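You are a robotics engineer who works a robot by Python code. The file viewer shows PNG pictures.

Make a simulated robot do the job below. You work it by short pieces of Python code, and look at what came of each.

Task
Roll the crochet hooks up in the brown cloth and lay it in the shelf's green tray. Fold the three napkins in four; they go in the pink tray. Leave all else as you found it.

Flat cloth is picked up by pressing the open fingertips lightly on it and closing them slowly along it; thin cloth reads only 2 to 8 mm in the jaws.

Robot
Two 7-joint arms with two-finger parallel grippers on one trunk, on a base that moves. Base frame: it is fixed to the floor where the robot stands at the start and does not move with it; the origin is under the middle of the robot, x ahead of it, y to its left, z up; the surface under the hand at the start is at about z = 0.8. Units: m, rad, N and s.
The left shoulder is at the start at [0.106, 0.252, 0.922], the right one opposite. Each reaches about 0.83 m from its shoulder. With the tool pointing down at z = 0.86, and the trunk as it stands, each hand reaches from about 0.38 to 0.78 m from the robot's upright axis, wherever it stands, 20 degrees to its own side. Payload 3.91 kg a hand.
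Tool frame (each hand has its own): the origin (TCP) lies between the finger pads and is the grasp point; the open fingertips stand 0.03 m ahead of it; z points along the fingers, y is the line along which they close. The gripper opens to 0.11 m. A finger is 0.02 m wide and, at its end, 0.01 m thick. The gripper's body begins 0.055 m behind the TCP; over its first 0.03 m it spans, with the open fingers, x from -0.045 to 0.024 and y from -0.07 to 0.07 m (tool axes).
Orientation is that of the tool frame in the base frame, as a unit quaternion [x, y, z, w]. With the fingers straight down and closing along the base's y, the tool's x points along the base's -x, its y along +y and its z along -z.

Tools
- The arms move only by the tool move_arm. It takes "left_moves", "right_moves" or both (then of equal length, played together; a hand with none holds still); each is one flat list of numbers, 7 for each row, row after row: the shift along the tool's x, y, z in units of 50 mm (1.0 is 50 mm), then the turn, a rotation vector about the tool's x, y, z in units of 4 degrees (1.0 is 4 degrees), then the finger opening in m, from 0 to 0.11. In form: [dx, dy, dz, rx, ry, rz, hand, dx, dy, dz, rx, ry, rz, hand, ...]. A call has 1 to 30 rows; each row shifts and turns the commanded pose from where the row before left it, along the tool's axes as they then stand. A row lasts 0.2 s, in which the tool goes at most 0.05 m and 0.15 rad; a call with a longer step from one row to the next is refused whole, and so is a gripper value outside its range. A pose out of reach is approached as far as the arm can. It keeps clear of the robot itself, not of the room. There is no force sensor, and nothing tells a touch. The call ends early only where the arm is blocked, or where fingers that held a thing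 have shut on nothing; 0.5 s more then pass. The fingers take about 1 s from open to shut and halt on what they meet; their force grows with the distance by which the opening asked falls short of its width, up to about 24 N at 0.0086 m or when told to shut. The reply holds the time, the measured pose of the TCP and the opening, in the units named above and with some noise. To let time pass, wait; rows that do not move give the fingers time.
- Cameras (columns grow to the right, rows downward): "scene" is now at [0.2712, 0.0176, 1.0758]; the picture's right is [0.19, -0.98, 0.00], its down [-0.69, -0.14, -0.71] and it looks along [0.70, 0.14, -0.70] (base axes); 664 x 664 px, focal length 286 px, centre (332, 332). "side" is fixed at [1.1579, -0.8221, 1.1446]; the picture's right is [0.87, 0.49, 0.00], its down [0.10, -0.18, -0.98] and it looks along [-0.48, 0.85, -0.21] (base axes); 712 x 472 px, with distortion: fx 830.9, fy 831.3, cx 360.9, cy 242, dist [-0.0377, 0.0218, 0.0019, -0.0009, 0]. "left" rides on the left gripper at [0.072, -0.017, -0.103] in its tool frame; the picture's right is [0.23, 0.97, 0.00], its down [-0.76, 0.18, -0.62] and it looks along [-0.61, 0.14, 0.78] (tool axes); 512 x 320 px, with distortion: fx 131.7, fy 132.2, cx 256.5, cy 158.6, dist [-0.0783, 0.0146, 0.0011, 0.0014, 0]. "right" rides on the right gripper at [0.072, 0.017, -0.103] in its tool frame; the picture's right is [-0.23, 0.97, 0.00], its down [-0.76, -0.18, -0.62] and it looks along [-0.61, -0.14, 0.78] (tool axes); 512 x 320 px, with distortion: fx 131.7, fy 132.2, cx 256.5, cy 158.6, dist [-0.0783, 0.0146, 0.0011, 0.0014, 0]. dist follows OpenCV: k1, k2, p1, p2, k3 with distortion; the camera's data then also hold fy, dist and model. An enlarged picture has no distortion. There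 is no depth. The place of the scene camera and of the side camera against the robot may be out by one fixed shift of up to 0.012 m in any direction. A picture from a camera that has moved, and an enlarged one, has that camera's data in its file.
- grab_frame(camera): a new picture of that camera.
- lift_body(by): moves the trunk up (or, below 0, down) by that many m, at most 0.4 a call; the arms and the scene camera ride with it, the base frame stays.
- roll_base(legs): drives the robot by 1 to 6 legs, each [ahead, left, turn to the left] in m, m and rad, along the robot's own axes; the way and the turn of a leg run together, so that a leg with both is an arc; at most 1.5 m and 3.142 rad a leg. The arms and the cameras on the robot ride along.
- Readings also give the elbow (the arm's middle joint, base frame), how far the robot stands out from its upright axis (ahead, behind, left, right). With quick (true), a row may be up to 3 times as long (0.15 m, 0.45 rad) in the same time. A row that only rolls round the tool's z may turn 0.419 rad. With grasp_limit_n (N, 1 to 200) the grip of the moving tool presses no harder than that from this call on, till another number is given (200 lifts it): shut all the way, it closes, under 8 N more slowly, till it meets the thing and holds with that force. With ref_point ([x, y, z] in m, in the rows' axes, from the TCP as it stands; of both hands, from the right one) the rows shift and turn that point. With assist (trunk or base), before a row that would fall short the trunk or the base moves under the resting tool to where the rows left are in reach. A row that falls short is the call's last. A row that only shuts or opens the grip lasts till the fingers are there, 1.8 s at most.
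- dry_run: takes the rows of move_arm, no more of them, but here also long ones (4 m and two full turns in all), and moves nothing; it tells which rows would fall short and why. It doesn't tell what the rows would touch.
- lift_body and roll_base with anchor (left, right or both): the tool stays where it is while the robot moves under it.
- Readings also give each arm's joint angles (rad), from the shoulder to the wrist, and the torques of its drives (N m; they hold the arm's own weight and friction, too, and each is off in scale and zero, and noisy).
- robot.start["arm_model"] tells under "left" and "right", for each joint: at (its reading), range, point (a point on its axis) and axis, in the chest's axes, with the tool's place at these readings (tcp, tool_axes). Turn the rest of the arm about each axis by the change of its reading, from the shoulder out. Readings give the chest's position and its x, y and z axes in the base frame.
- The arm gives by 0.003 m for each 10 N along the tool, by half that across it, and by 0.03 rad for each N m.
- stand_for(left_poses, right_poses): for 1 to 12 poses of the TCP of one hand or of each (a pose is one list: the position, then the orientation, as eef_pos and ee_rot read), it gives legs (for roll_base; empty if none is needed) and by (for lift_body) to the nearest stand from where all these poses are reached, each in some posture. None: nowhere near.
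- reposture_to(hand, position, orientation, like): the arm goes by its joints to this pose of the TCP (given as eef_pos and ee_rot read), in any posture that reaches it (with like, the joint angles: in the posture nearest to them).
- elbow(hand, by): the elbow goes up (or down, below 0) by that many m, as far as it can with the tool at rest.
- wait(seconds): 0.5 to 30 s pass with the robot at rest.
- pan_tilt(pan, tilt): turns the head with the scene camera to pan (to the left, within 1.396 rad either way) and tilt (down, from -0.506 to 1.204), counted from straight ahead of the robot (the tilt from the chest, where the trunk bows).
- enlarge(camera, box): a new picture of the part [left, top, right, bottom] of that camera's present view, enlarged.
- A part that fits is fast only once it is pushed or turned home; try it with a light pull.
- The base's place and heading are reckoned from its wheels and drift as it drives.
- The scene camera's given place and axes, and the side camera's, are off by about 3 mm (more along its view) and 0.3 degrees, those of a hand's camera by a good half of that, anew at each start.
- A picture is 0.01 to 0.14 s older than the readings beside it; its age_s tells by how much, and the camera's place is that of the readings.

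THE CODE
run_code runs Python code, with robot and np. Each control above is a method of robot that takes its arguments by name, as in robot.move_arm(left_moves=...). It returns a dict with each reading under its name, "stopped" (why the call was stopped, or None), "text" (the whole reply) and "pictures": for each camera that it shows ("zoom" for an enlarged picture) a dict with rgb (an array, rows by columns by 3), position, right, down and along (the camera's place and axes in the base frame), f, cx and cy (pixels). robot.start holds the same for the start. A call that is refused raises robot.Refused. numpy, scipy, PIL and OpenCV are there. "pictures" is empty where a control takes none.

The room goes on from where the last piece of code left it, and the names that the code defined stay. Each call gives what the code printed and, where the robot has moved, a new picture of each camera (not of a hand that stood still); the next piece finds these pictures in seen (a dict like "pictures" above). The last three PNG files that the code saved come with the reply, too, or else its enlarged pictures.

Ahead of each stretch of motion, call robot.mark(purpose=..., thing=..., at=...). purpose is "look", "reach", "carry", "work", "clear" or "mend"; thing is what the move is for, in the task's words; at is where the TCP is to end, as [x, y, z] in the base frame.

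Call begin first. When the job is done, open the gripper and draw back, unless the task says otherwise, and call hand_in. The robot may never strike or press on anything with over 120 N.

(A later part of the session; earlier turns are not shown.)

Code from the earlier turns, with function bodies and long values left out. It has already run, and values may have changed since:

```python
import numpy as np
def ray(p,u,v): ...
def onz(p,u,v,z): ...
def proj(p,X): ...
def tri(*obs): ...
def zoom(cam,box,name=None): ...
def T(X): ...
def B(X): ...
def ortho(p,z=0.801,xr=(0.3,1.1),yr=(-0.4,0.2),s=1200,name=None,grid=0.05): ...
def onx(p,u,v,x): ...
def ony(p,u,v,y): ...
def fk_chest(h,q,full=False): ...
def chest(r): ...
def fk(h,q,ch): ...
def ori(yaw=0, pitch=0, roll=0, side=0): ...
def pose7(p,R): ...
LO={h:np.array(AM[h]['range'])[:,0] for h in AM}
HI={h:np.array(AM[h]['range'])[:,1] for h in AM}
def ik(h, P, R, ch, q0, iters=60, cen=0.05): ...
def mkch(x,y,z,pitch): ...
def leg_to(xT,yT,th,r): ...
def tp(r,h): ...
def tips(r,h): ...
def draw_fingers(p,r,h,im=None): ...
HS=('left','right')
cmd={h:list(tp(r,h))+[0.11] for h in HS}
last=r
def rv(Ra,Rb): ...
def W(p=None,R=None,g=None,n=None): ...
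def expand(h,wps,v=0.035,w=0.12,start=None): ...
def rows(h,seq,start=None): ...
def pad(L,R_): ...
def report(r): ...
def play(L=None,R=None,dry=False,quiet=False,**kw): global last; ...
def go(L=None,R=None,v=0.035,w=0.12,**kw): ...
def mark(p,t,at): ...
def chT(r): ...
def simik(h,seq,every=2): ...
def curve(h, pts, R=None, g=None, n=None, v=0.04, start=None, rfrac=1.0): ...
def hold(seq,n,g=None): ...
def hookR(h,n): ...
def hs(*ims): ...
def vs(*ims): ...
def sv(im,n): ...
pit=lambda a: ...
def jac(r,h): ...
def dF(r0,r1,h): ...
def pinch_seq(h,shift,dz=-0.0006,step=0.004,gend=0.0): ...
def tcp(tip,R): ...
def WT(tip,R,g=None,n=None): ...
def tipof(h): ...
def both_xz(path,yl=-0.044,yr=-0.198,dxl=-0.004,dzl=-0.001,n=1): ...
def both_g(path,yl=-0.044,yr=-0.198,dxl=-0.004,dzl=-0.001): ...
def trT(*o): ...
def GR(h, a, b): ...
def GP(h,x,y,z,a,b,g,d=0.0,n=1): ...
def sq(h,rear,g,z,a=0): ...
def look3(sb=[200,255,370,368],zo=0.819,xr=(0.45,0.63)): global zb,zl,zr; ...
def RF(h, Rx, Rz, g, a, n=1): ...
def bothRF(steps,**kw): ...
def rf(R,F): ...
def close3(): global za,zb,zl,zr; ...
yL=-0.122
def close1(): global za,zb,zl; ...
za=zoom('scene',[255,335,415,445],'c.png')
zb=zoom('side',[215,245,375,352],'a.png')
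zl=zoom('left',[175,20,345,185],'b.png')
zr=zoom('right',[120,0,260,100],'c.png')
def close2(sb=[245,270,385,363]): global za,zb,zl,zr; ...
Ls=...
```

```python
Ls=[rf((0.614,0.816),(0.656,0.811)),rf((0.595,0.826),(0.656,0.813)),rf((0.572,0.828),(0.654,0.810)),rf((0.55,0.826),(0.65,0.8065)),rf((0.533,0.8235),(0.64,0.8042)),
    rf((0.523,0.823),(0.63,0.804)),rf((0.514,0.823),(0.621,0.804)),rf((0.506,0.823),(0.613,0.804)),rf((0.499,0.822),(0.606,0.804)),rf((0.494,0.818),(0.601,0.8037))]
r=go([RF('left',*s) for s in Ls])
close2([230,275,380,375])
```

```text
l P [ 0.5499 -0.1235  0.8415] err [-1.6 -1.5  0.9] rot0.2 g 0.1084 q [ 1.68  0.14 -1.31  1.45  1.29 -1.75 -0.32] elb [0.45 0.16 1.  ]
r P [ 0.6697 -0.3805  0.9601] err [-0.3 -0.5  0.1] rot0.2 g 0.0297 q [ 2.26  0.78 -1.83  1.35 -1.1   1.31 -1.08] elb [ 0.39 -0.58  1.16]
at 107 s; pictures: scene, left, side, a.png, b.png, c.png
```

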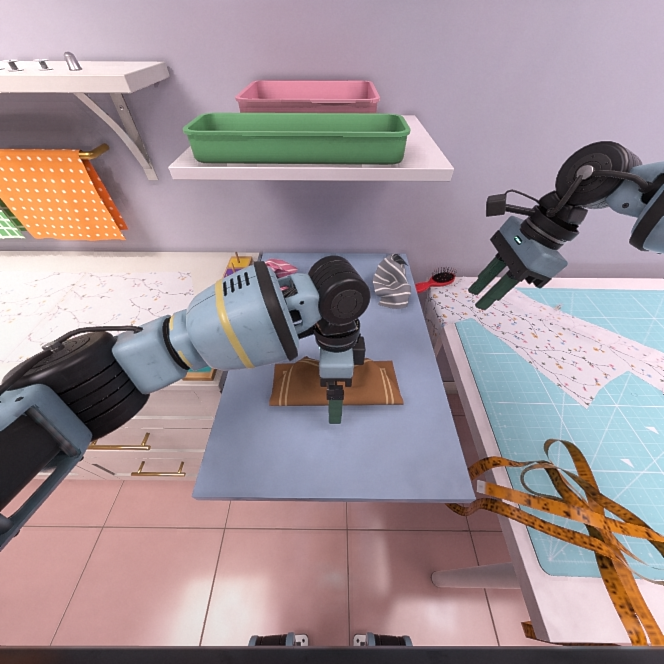

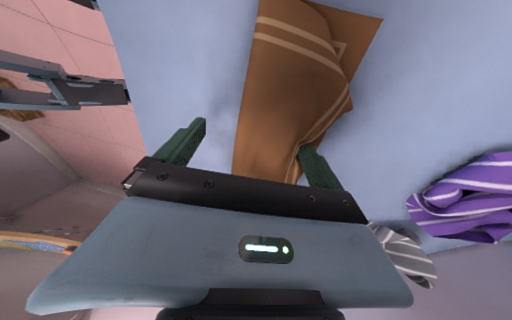

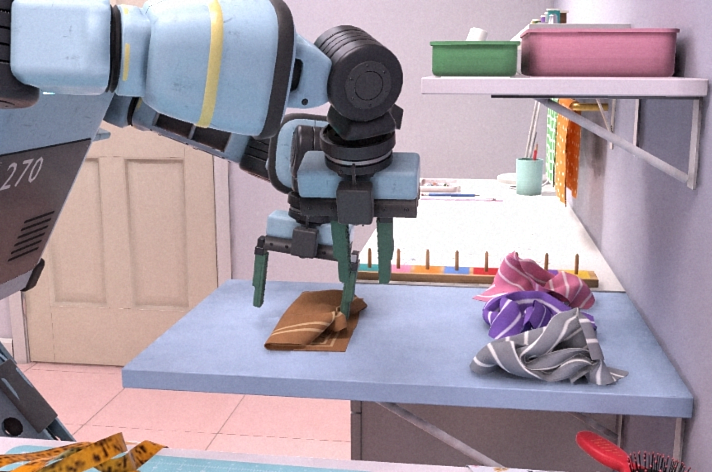

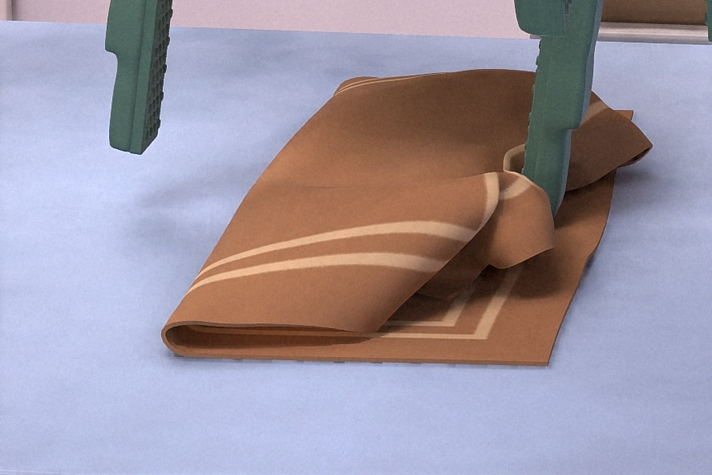

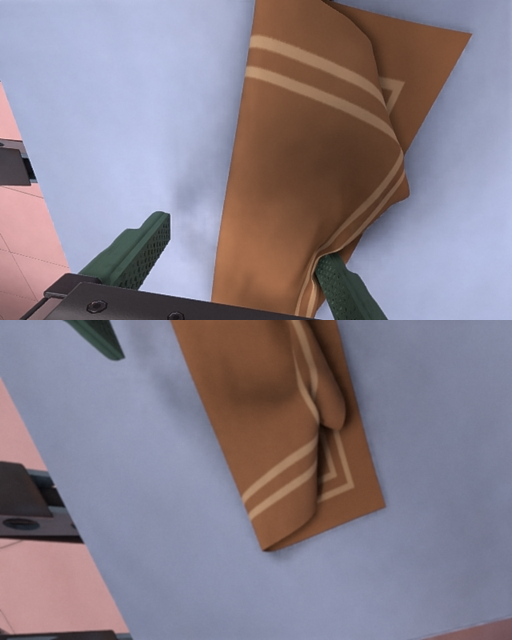

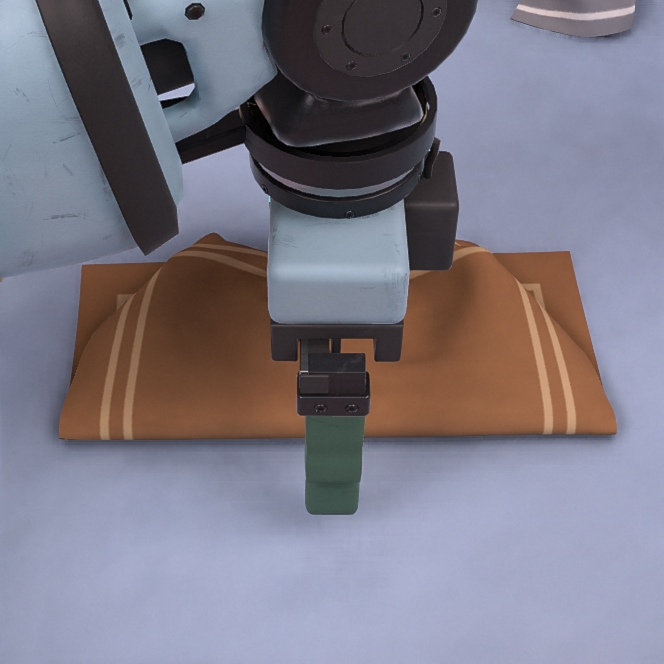

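```python
mark('mend','brown cloth',[0.47,-0.118,0.842])
yL=-0.118
Ls=[rf((0.499,0.825),(0.606,0.812)),rf((0.512,0.834),(0.607,0.828)),rf((0.535,0.836),(0.603,0.834)),rf((0.555,0.836),(0.595,0.836)),rf((0.568,0.833),(0.584,0.833))]
Lw=[RF('left',*s) for s in Ls]+[GP('left',0.575,yL,z,0,0,0.0) for z in (0.826,0.818,0.812)]+[GP('left',x,yL,0.812,0,0,0.0) for x in (0.571,0.562,0.549,0.535,0.521,0.507,0.493,0.481,0.473)]
r=go(Lw)
zb=zoom('side',[190,265,380,392],'a.png');zl=zoom('left',[190,0,400,185],'b.png');za=zoom('scene',[245,340,425,470],'c.png')
```

```text
l P [ 0.4726 -0.1194  0.8441] err [-0.4 -1.4  2.1] rot0.4 g 0.0022 q [ 1.68  0.23 -1.42  1.86  1.22 -1.72 -0.  ] elb [0.44 0.19 1.  ]
r P [ 0.6697 -0.3805  0.9599] err [-0.3 -0.5 -0.1] rot0.2 g 0.0297 q [ 2.26  0.78 -1.83  1.35 -1.1   1.31 -1.08] elb [ 0.39 -0.58  1.16]
at 111 s; pictures: scene, left, side, a.png, b.png, c.png
```

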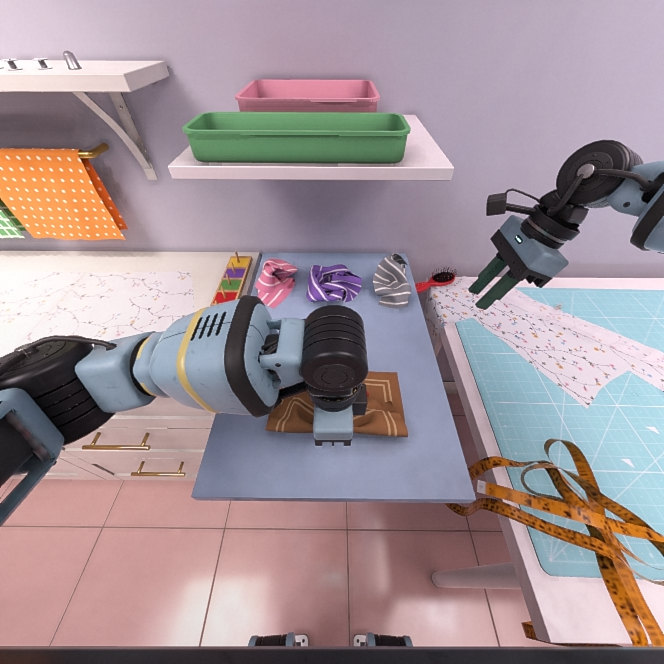

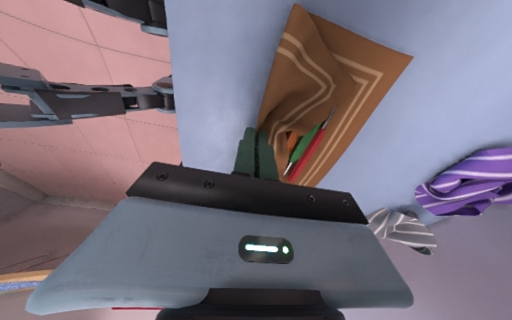

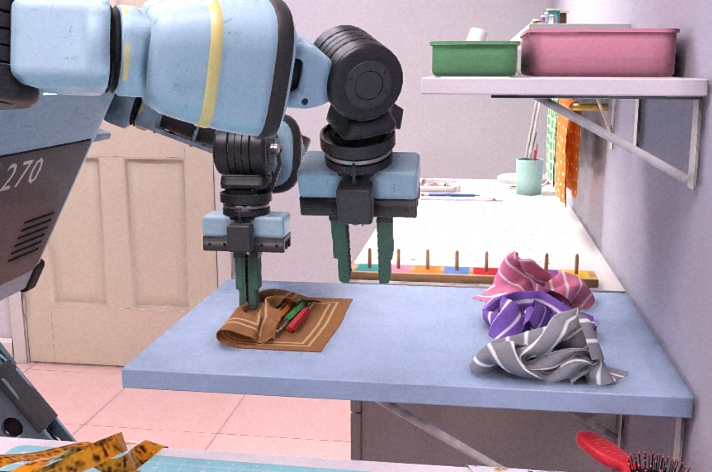

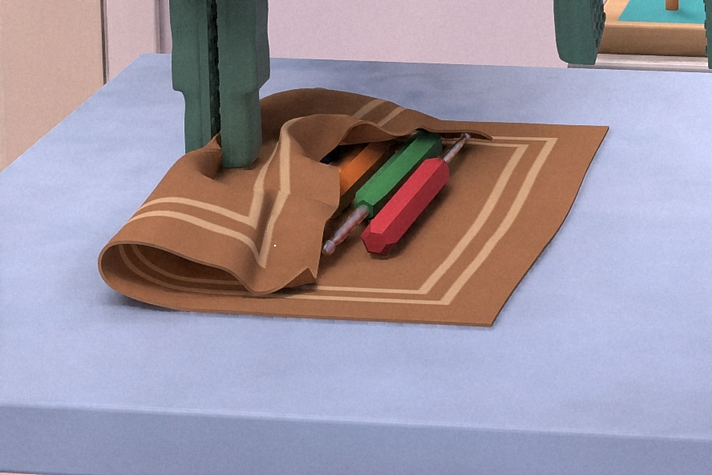

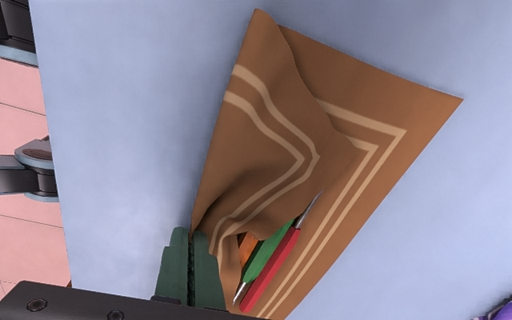

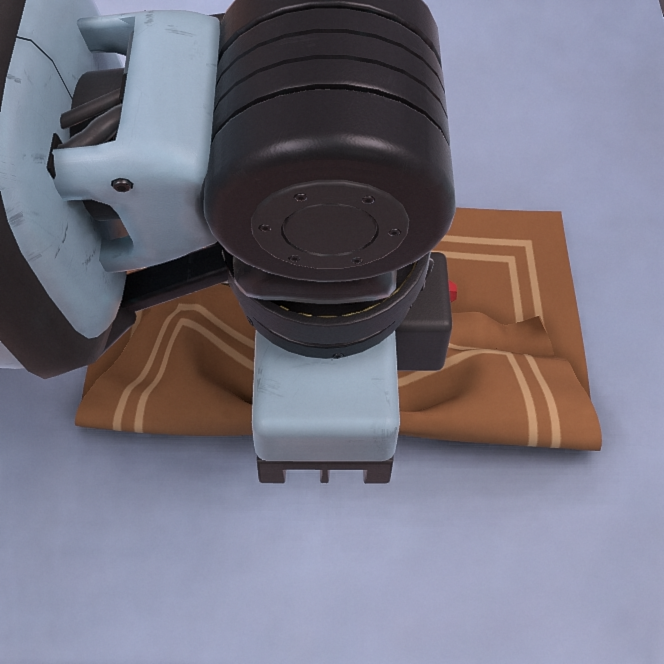

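```python
close3()
```

```text
at 111 s; pictures: a.png, b.png, c.png
```

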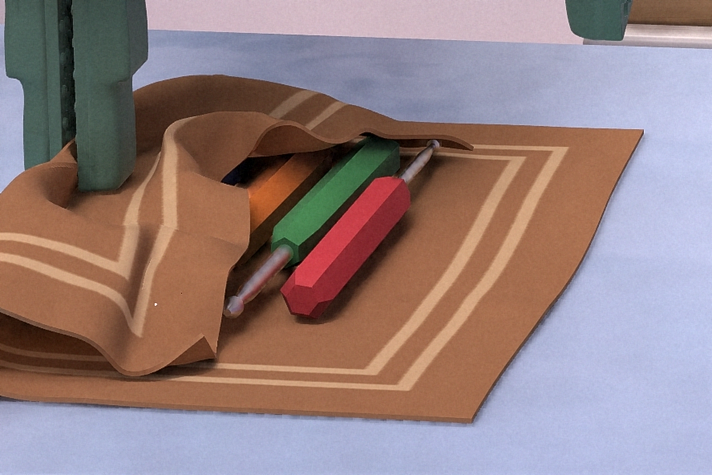

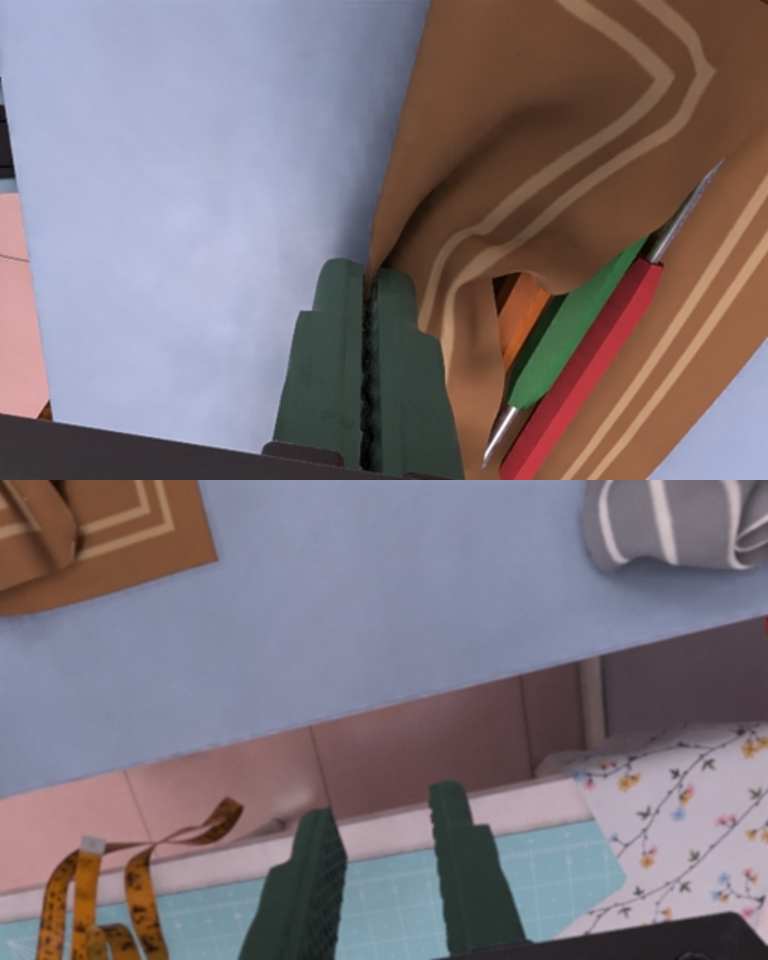

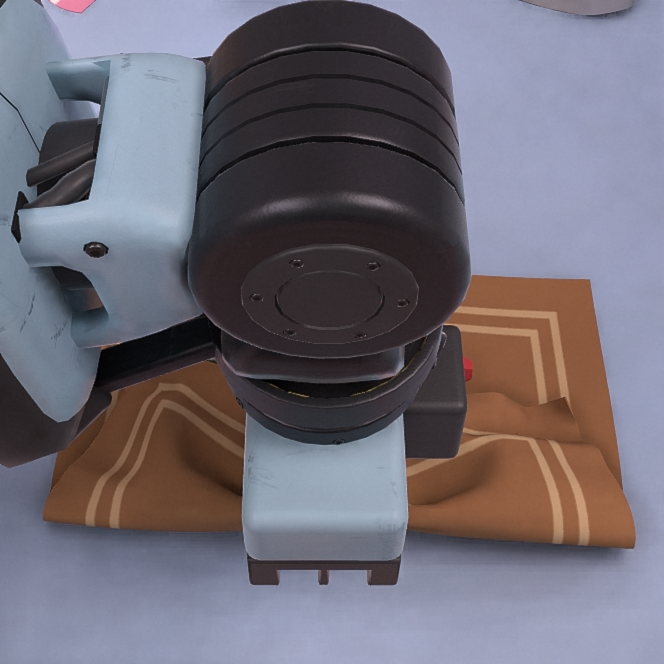

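```python
mark('mend','brown cloth',[0.436,-0.118,0.848])
R0=cmd['left'][1]
L=curve('left',[tcp([0.468,-0.118,0.828],R0),tcp([0.45,-0.118,0.828],R0),tcp([0.436,-0.118,0.818],R0)],n=5)
r=play(L,None)
zb=zoom('side',[175,265,375,372],'a.png');zl=zoom('left',[150,20,360,185],'b.png');za=zoom('scene',[245,335,425,475],'c.png')
```

```text
l P [ 0.4349 -0.1194  0.8488] err [-1.1 -1.4  0.8] rot0.4 g 0.0022 q [ 1.71  0.24 -1.48  1.98  1.25 -1.7   0.13] elb [0.45 0.19 1.  ]
r P [ 0.6697 -0.3803  0.9602] err [-0.3 -0.3  0.2] rot0.2 g 0.0297 q [ 2.26  0.78 -1.83  1.35 -1.1   1.31 -1.08] elb [ 0.39 -0.58  1.16]
at 113 s; pictures: scene, left, side, a.png, b.png, c.png
```

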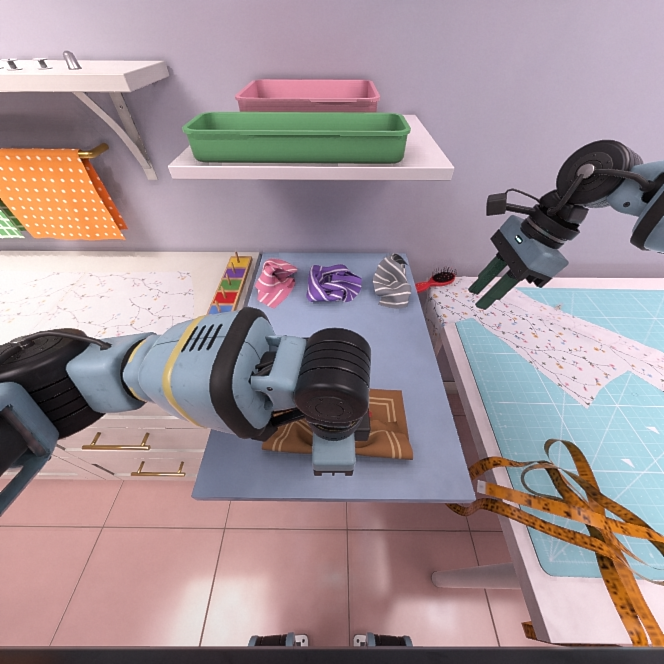

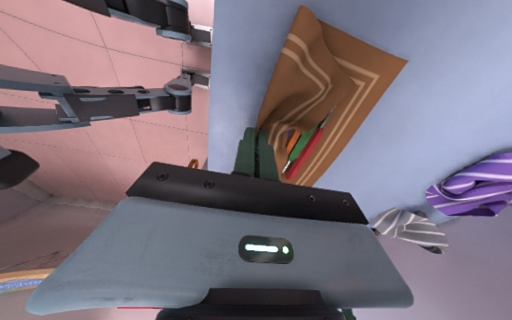

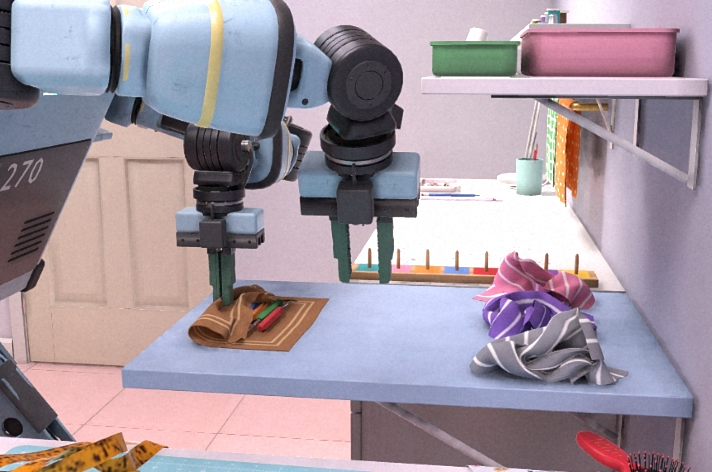

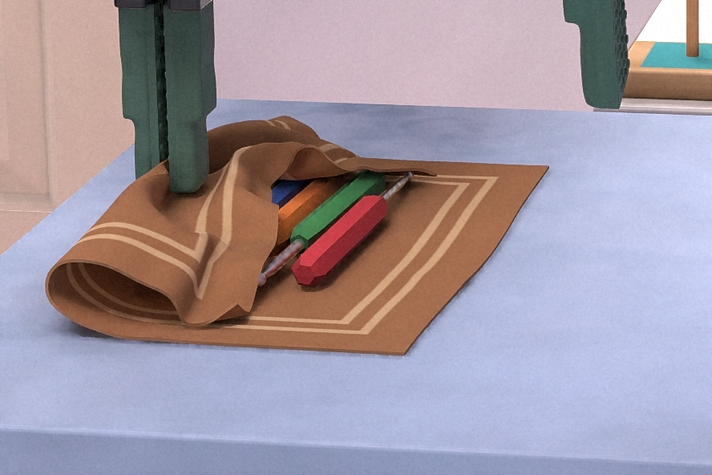

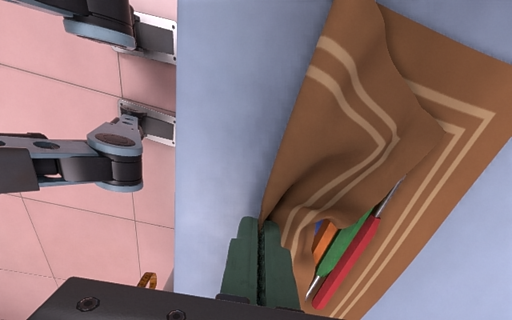

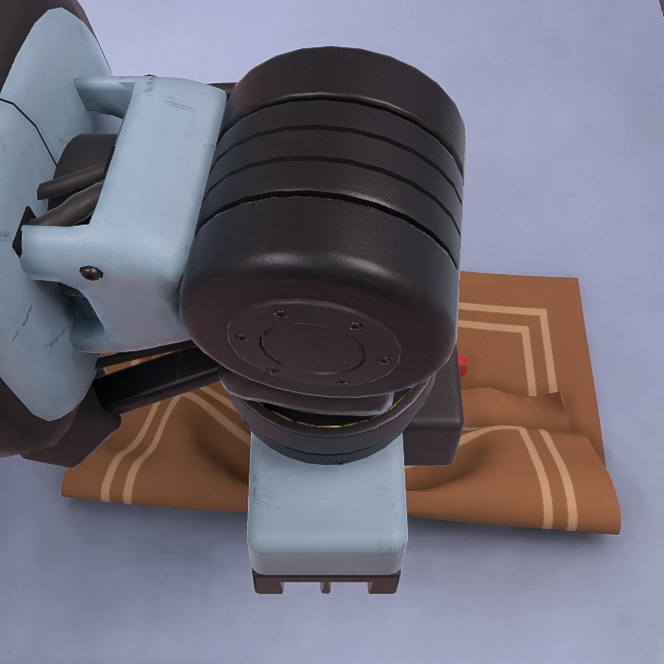

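```python
print('far right',T(onz(zb,405,354,0.801)),T(onz(za,579,278,0.801)))
print('far left',T(onz(zb,549,166,0.801)))
zl2=zoom('left',[235,30,415,200]);zb2=zoom('side',[190,275,335,360])
sv(zl2['rgb'],'a.png');sv(zb2['rgb'],'b.png')
sv(ortho(seen['left'],z=0.81,xr=(0.38,0.6),yr=(-0.26,0.04),s=2400,grid=0.02),'c.png')
print(LO,HI)
```

```text
far right [ 0.5529 -0.2406  0.801 ] [ 0.5516 -0.2436  0.801 ]
far left [0.5616 0.0005 0.801 ]
{'left': array([-1.1519, -0.4014, -2.5656,  0.0349, -2.8623, -2.0071, -3.002 ]), 'right': array([-1.1519, -0.4014, -2.5656,  0.0349, -2.8623, -2.0071, -3.002 ])} {'left': array([2.9671, 2.5656, 2.5656, 2.5133, 2.8623, 2.0071, 3.002 ]), 'right': array([2.9671, 2.5656, 2.5656, 2.5133, 2.8623, 2.0071, 3.002 ])}
at 113 s; pictures: a.png, b.png, c.png
```

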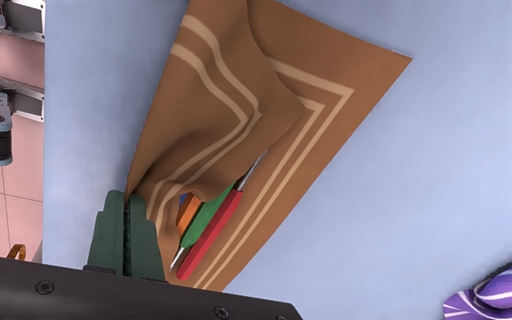

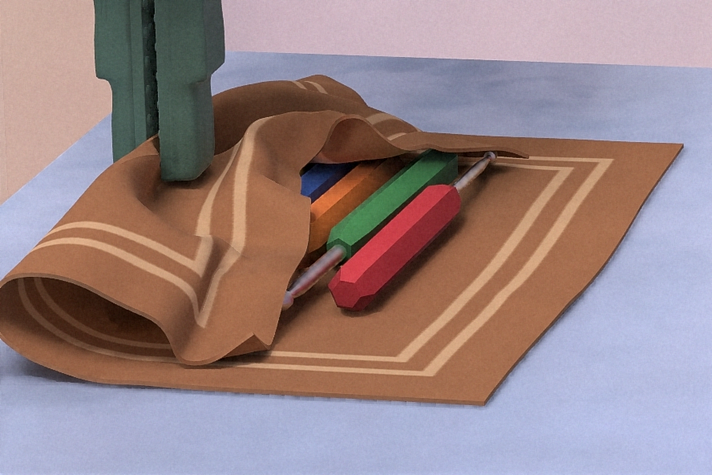

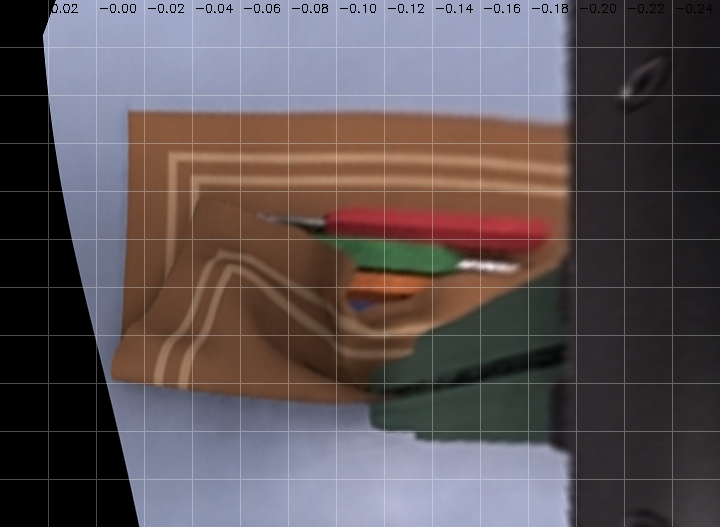

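```python
RL=ori(yaw=0,pitch=4);RR=pit(-25)@ori(yaw=-180)
R0=cmd['left'][1]
L=expand('left',[W(g=0.02,n=1),WT([0.436,-0.118,0.85],R0,n=2)])
L+=curve('left',[tcp([0.44,-0.118,0.875],R0),tcp([0.488,-0.124,0.875],RL),tcp([0.488,-0.124,0.845],RL)],R=RL,g=0.02,n=12,start=L[-1])
R=curve('right',[tcp([0.62,-0.25,0.93],RR),tcp([0.548,-0.118,0.89],RR),tcp([0.542,-0.118,0.825],RR)],R=RR,g=0.09,n=17)
q=simik('left',L);print(q);q=simik('right',R);print(q)
play(L,R,dry=True)
```

```text
left  0.42 0.47 0.51 0.53 0.55 0.57 0.58 0.58
[ 2.0637  0.2133 -1.7293  1.8664  1.4509 -1.4257  1.6637]
right  0.67 0.64 0.60 0.56 0.52 0.49 0.48 0.47 0.47
[ 2.0308  0.1018 -1.8214  1.1967 -1.1245  1.5341  1.0398]
17 rows: every row is in reach
at 113 s; pictures: scene, side
```

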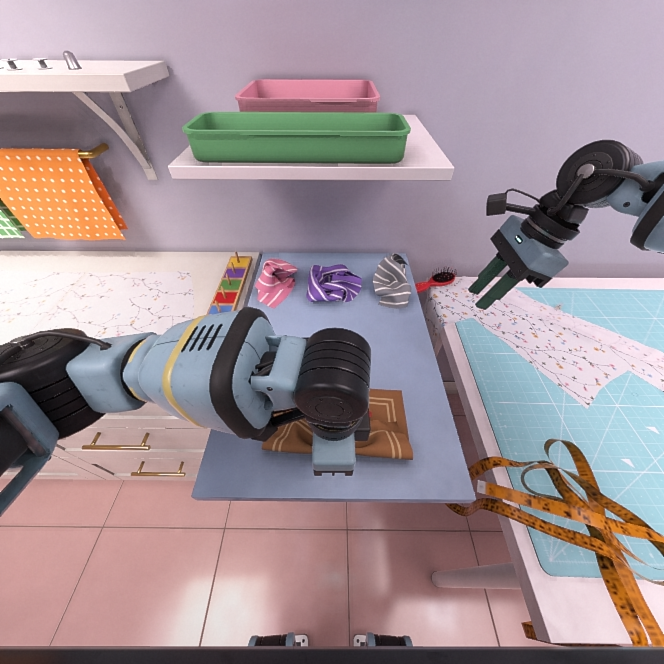

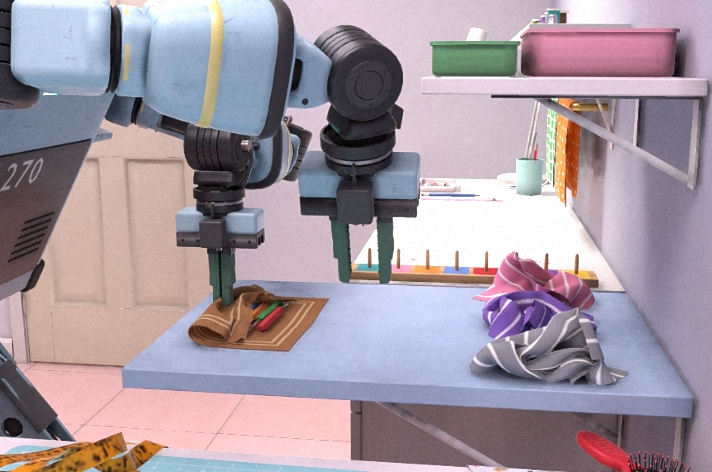

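```python
def spheres(h,q,ch,g):
    p,r_,pts,ax=fk_chest(h,q,True)
    P=ch[0]+ch[1]@p;Rm=ch[1]@r_;pts=ch[0]+pts@ch[1].T
    S=[];lab=[]
    def add(v,rad,l): S.append(np.r_[v,rad]);lab.append(l)
    for s in(1,-1):
        for z in np.arange(0.022,-0.056,-0.012):
            for x in(-0.004,0.004): add(P+Rm@[x,s*(g/2+0.006),z],0.008,'fing')
    for z in(-0.068,-0.088,-0.105):
        for y in np.arange(-0.057,0.06,0.019):
            for x in(-0.011,0.011): add(P+Rm@[x,y,z],0.015,'body')
        for y in(-0.008,0.008): add(P+Rm@[-0.032,y,z],0.015,'box')
    sy=-1 if h=='left' else 1
    add(P+Rm@[0.076,0.017*sy,-0.11],0.024,'cam');add(P+Rm@[0.05,0.012*sy,-0.125],0.018,'cam')
    add(P+Rm@[0,0,-0.14],0.042,'neck');wr=P+Rm@[0,0,-0.19];add(wr,0.055,'wrist')
    el=pts[3];sh=pts[1]
    for s in np.linspace(0.3,1,6): add(wr+(el-wr)*s,0.065,'fore')
    add(wr+(el-wr)*0.15,0.05,'fore')
    for s in np.linspace(0.2,0.7,3): add(el+(sh-el)*s,0.06,'upper')
    return np.array(S),lab
BOX={'shelf':([0.711,-0.277,1.114],[1.011,0.117,1.132]),'table':([0.372,-0.323,0.77],[1.011,0.095,0.80]),'wall':([1.011,-2,0],[1.2,2,3]),
 'pegs':([0.58,0.12,0.8],[1.0,0.2,0.852]),'cab':([0.55,0.10,0],[1.011,1.5,0.80]),'brR':([0.79,-0.267,1.09],[1.011,-0.247,1.114]),'brL':([0.79,0.076,1.09],[1.011,0.096,1.114]),
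 'stR':([0.9,-0.267,1.01],[1.011,-0.247,1.114]),'stL':([0.9,0.076,1.01],[1.011,0.096,1.114]),'green':([0.715,-0.211,1.132],[0.815,0.084,1.173]),'pink':([0.823,-0.18,1.132],[0.99,0.039,1.189])}
def clear(L=None,R=None,every=1,skipf=('table',),r0=None,ch=None,skip=()):
    r0=r0 or last;ch=ch or chT(r0);sq={'left':L,'right':R};n=max(len(L or []),len(R or []));q={h:np.array(r0[h+'_joint angles']) for h in HS};best={};mm={}
    for i in range(n):
        S={}
        for h in HS:
            P,Rm,g=(sq[h][min(i,len(sq[h])-1)] if sq[h] else cmd[h])
            if sq[h]:
                q[h],e,m=ik(h,P,Rm,ch,q[h],25)
                if e>0.002: print(h,'row',i,'unreach %.3f'%e)
                mm[h]=min(mm.get(h,9),m)
            S[h]=spheres(h,q[h],ch,g)
            if not sq[h]: continue
            for k,(lo,hi) in BOX.items():
                if k in skip: continue
                A,lab=S[h];d=np.linalg.norm(np.maximum(0,np.maximum(np.array(lo)-A[:,:3],A[:,:3]-np.array(hi))),axis=1)-A[:,3]
                if k in skipf: d=d+np.array([9*(l=='fing') for l in lab])
                j=d.argmin()
                if d[j]<best.get((h,k),(9,))[0]: best[(h,k)]=(round(d[j],3),i,lab[j])
        A,la=S['left'];Bb,lb=S['right'];D=np.linalg.norm(A[:,None,:3]-Bb[None,:,:3],axis=2)-A[:,None,3]-Bb[None,:,3]
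        a,b=np.unravel_index(D.argmin(),D.shape)
        if D[a,b]<best.get('arms',(9,))[0]: best['arms']=(round(D[a,b],3),i,la[a],lb[b])
    print({k:v for k,v in best.items() if v[0]<0.04},'jointmargin',{k:round(v,2) for k,v in mm.items()})
    return q
clear(L,R)
```

```text
{('right', 'shelf'): (np.float64(0.01), 6, 'wrist'), ('right', 'green'): (np.float64(0.023), 8, 'wrist'), 'arms': (np.float64(0.011), 15, 'box', 'box')} jointmargin {'left': np.float64(0.42), 'right': np.float64(0.47)}
at 113 s; pictures: none, as the robot has not moved
```

```python
R=curve('right',[tcp([0.55,-0.33,0.87],RR),tcp([0.548,-0.118,0.87],RR),tcp([0.542,-0.118,0.822],RR)],R=RR,g=0.09,n=17)
clear(L,R)
mark('mend','brown cloth',tcp([0.488,-0.124,0.845],RL))
r=play(L,R)
zb=zoom('side',[175,265,375,372],'a.png');zl=zoom('left',[170,40,340,185],'b.png');zr=zoom('right',[170,40,340,185],'c.png')
```

```text
{'arms': (np.float64(0.01), 14, 'box', 'box')} jointmargin {'left': np.float64(0.42), 'right': np.float64(0.47)}
Traceback (most recent call last):
  File "code67", line 5, in <module>
    r=play(L,R)
  File "code12", line 38, in play
    r=robot.move_arm(**a,**kw);last=r
Refused: row 8 steps farther than a row can; nothing moved
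at 113 s; pictures: scene, side
```

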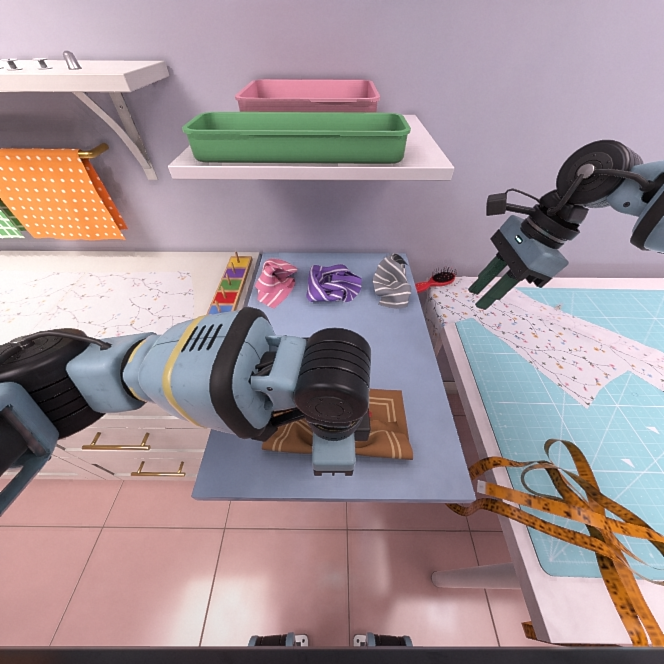

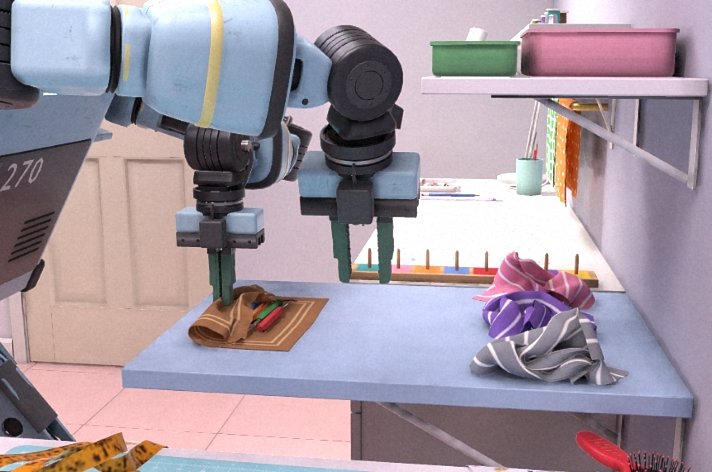

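```python
L=expand('left',[W(g=0.02,n=1),WT([0.436,-0.118,0.85],R0,n=2)])
L+=curve('left',[tcp([0.44,-0.118,0.875],R0),tcp([0.488,-0.124,0.875],RL),tcp([0.488,-0.124,0.845],RL)],R=RL,g=0.02,n=14,start=L[-1])
R=curve('right',[tcp([0.55,-0.33,0.87],RR),tcp([0.548,-0.118,0.87],RR),tcp([0.542,-0.118,0.822],RR)],R=RR,g=0.09,n=17)
clear(L,R)
r=play(L,R)
zb=zoom('side',[175,265,375,372],'a.png');zl=zoom('left',[170,40,340,185],'b.png');zr=zoom('right',[170,40,340,185],'c.png')
```

```text
{'arms': (np.float64(0.011), 14, 'box', 'box')} jointmargin {'left': np.float64(0.42), 'right': np.float64(0.47)}
l P [ 0.4845 -0.1254  0.8751] err [-1.4 -1.4  0.2] rot0.1 g 0.0202 q [ 1.77  0.21 -1.43  1.87  1.24 -1.72  1.6 ] elb [0.45 0.18 1.03]
r P [ 0.5542 -0.1185  0.8494] err [-0.5 -0.5  0.2] rot0.2 g 0.0907 q [ 2.17  0.04 -2.09  1.2  -0.87  1.38  0.95] elb [ 0.47 -0.35  1.14]
at 117 s; pictures: scene, right, left, side, a.png, b.png, c.png
```

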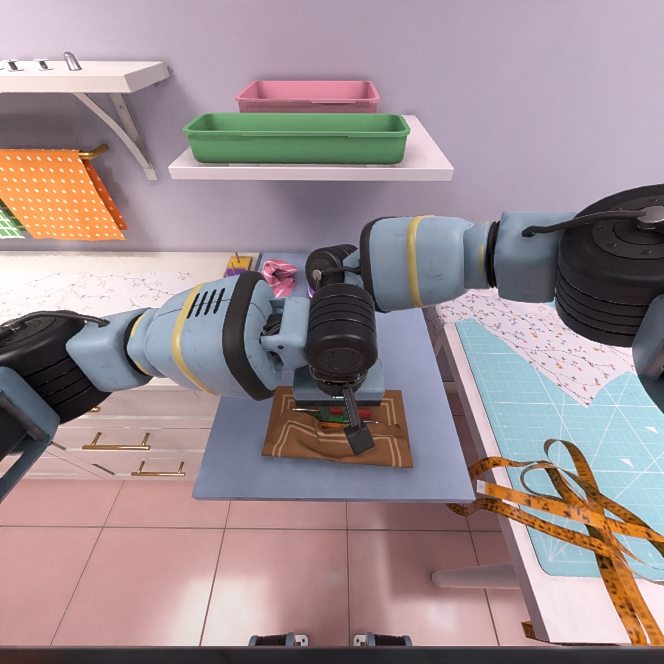

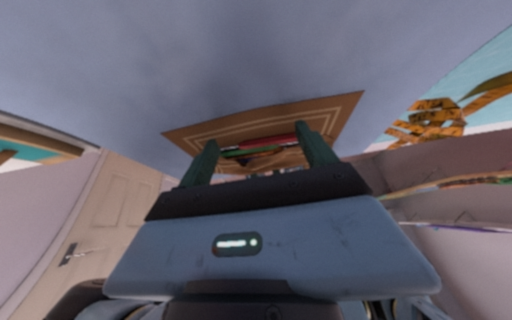

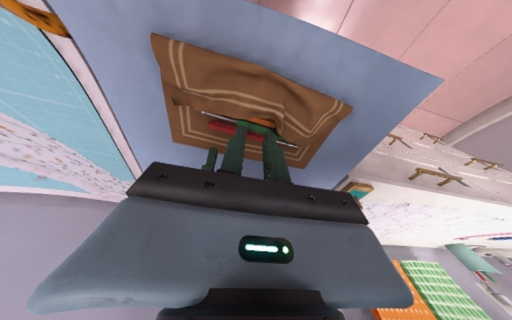

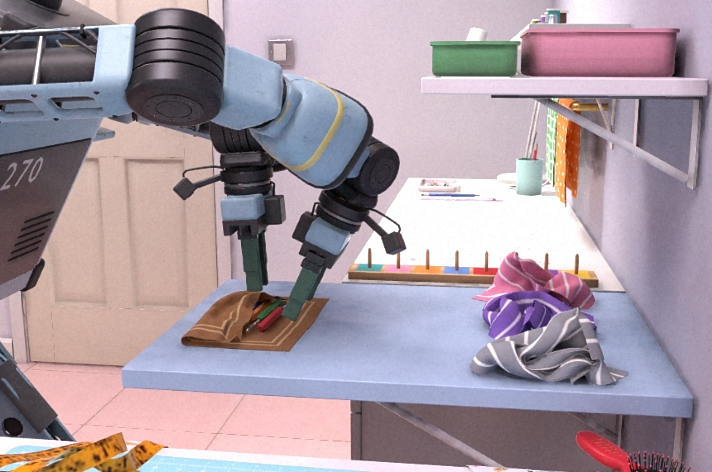

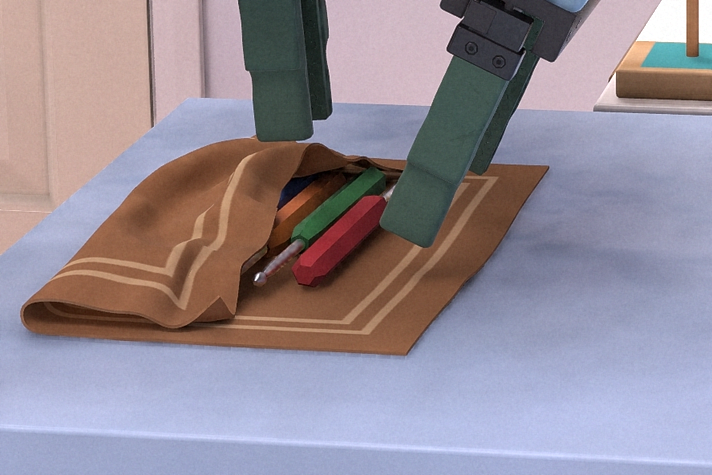

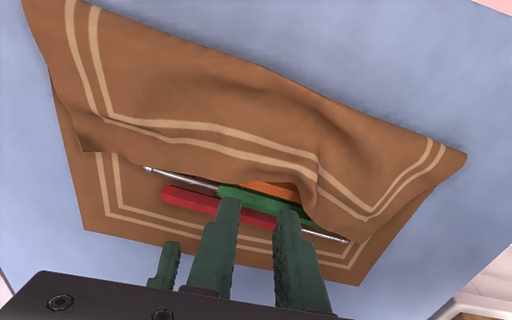

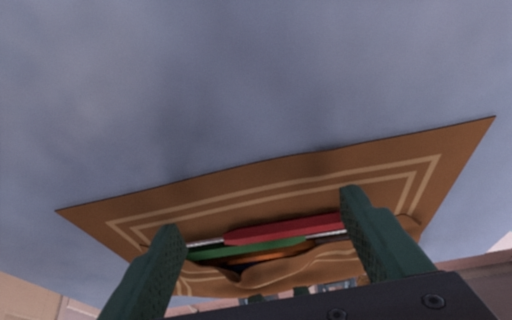

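```python
sv(hs(ortho(zl,z=0.826,xr=(0.40,0.58),yr=(-0.2,-0.04),s=3000,grid=0.02),ortho(zr,z=0.801,xr=(0.40,0.58),yr=(-0.2,-0.04),s=3000,grid=0.02)),'a.png')
print(trT((zl,299,186),(zb,305,146)))
print(trT((zl,83,151),(zb,236,321)))
print('far right',trT((zl,84,230),(zb,408,354)),T(onz(zr,495,116,0.801)),T(onz(zr,55,211,0.801)),T(onz(zr,290,154,0.801)))
```

```text
(array([ 0.4763, -0.1047,  0.8316]), [0.0076, 0.0076])
(array([ 0.4902, -0.2373,  0.8084]), [0.0018, 0.0018])
far right (array([ 0.5557, -0.2517,  0.8046]), [0.0008, 0.0008]) [ 0.5566 -0.241   0.801 ] [ 0.5632 -0.0008  0.801 ] [ 0.5634 -0.1409  0.801 ]
at 117 s; pictures: a.png
```

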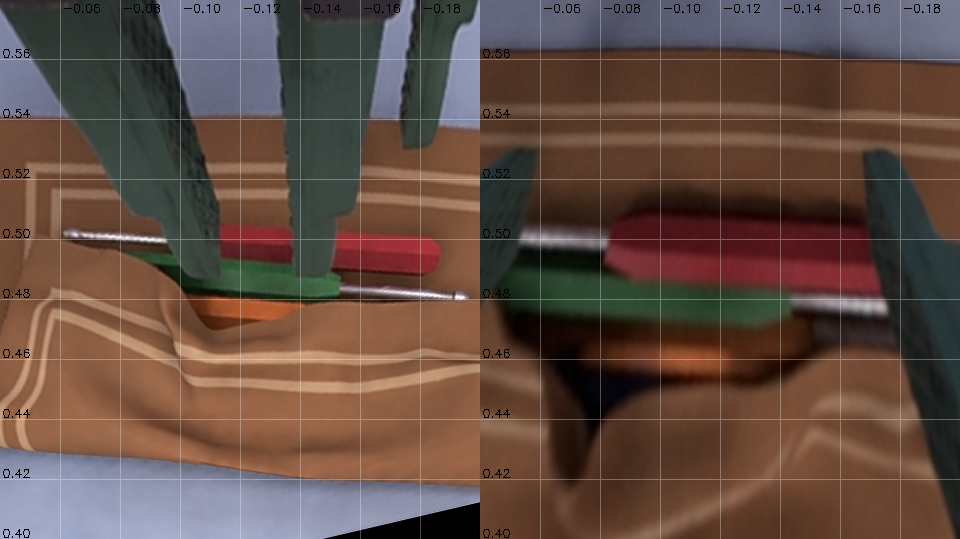

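```python
def Rr(a,yaw=-180): return pit(a)@ori(yaw=yaw)
def zr_(a): return 0.8015+0.008*np.sin(np.radians(abs(a)))
L=[WT([0.493,-0.122,0.828],RL,0.012,n=2),WT([0.492,-0.122,0.8165],RL,0.012,n=2)]
R=[WT([0.545,-0.118,0.809],Rr(-25),n=2),WT([0.545,-0.118,zr_(-25)],Rr(-25),n=2)]
xs=[(0.486,0.8165,0.012),(0.478,0.8165,0.016),(0.470,0.8165,0.024),(0.463,0.815,0.034),(0.457,0.810,0.046),(0.452,0.806,0.058)]
for i,(x,z,g) in enumerate(xs):
    L.append(WT([x,-0.121,z],ori(yaw=0,pitch=4-0.67*(i+1)),g,n=1));a=-25+1.5*(i+1)
    R.append(WT([0.545+[0.004,0.011,0.019,0.027,0.035,0.042][i],-0.118,zr_(a)],Rr(a,-180+0.25*(i+1)),n=1))
L=expand('left',L);R=expand('right',R)
clear(L,R)
mark('mend','brown cloth',L[-1][0])
r=play(L,R)
zb=zoom('side',[175,265,375,372],'a.png');zl=zoom('left',[150,20,360,185],'b.png');zr=zoom('right',[150,40,360,185],'c.png')
```

```text
{'arms': (np.float64(0.011), 1, 'wrist', 'fore')} jointmargin {'left': np.float64(0.42), 'right': np.float64(0.47)}
l P [ 0.45   -0.1219  0.837 ] err [-2.  -0.9  1. ] rot0.2 g 0.0582 q [ 1.69  0.23 -1.48  1.92  1.23 -1.69  1.64] elb [0.45 0.19 1.  ]
r P [ 0.5942 -0.1175  0.8351] err [-1.1  0.5  2.6] rot0.2 g 0.0902 q [ 2.16  0.01 -2.11  1.11 -0.98  1.31  0.9 ] elb [ 0.47 -0.34  1.13]
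at 120 s; pictures: scene, right, left, side, a.png, b.png, c.png
```

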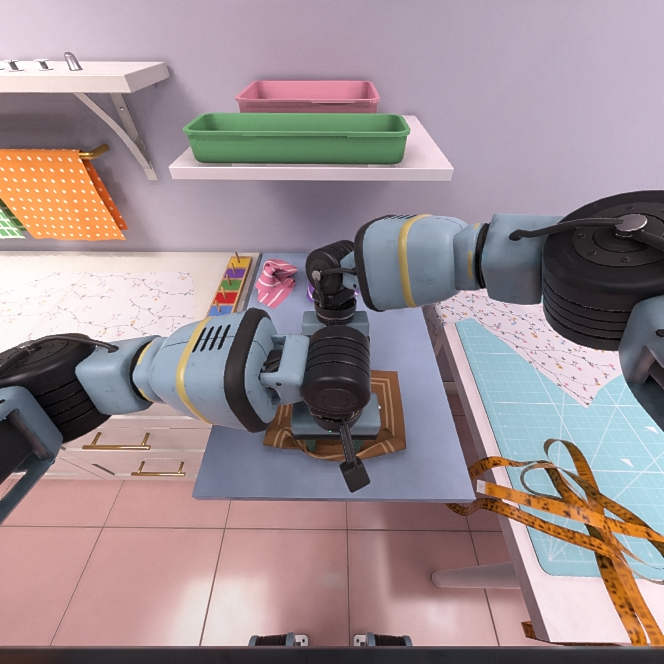

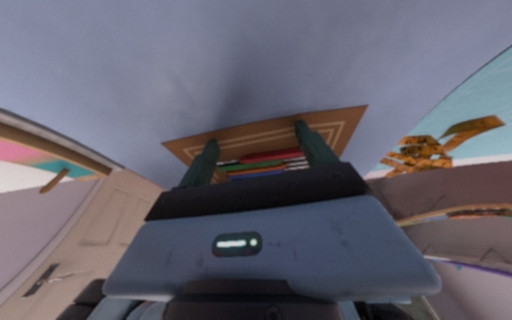

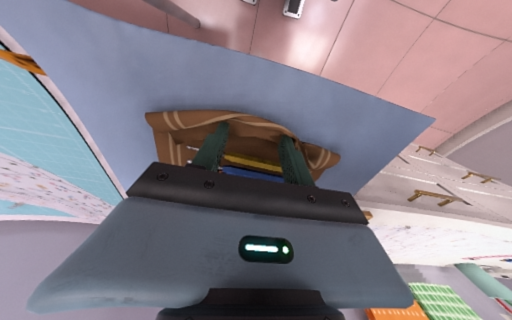

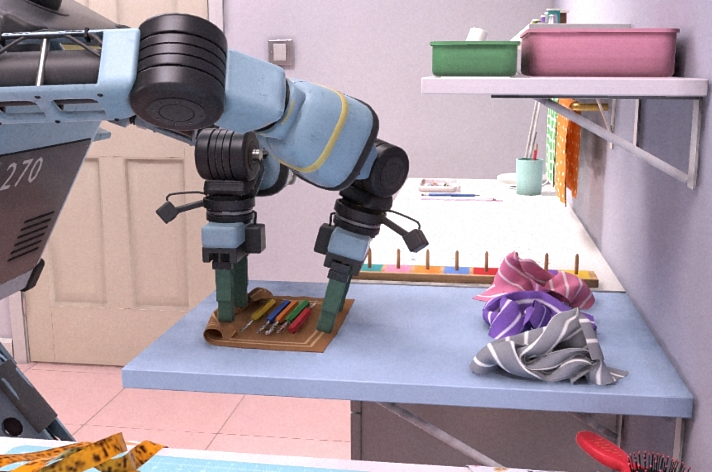

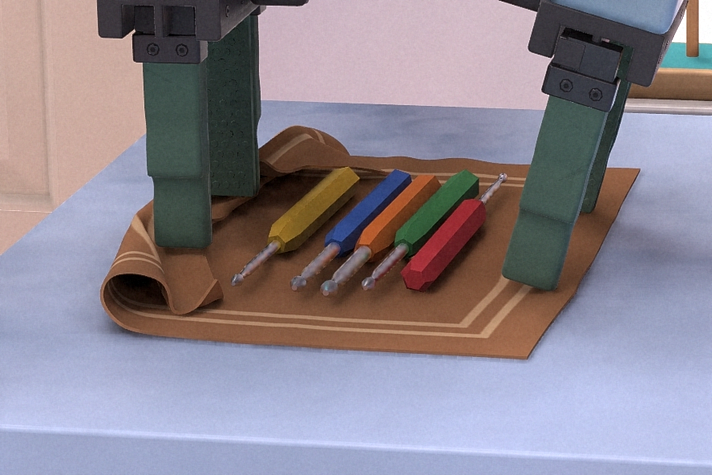

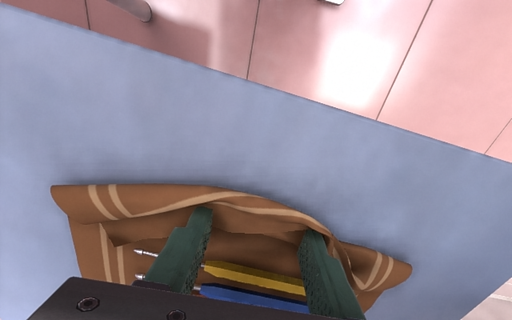

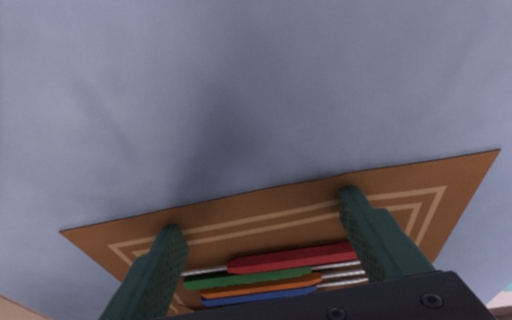

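```python
L=[];R=[]
for i in range(7):
    s=(i+1)/7;a=-16+8*s
    L.append(WT([0.452-0.048*s,-0.121,0.806-0.0025*min(1,1.5*s)],ori(yaw=0),min(0.11,0.058+0.052*s*1.4),n=1))
    R.append(WT([0.587+0.041*s,-0.118,zr_(a)+0.0007],Rr(a,-178.5),n=1))
L=expand('left',L);R=expand('right',R)
clear(L,R)
mark('mend','brown cloth',L[-1][0])
r=play(L,R)
zb=zoom('side',[160,265,400,372],'a.png');zl=zoom('left',[130,20,380,185],'b.png');za=zoom('scene',[235,335,435,495],'c.png')
```

```text
{} jointmargin {'left': np.float64(0.43), 'right': np.float64(0.44)}
l P [ 0.4025 -0.1221  0.8342] err [-1.5 -1.1  0.7] rot0.2 g 0.1098 q [ 1.67  0.22 -1.52  2.05  1.2  -1.71  1.79] elb [0.44 0.18 0.99]
r P [ 0.6315 -0.1176  0.8346] err [-0.7  0.4  1.6] rot0.3 g 0.0904 q [ 2.18 -0.02 -2.15  1.05 -1.02  1.23  0.87] elb [ 0.47 -0.33  1.14]
at 121 s; pictures: scene, right, left, side, a.png, b.png, c.png
```

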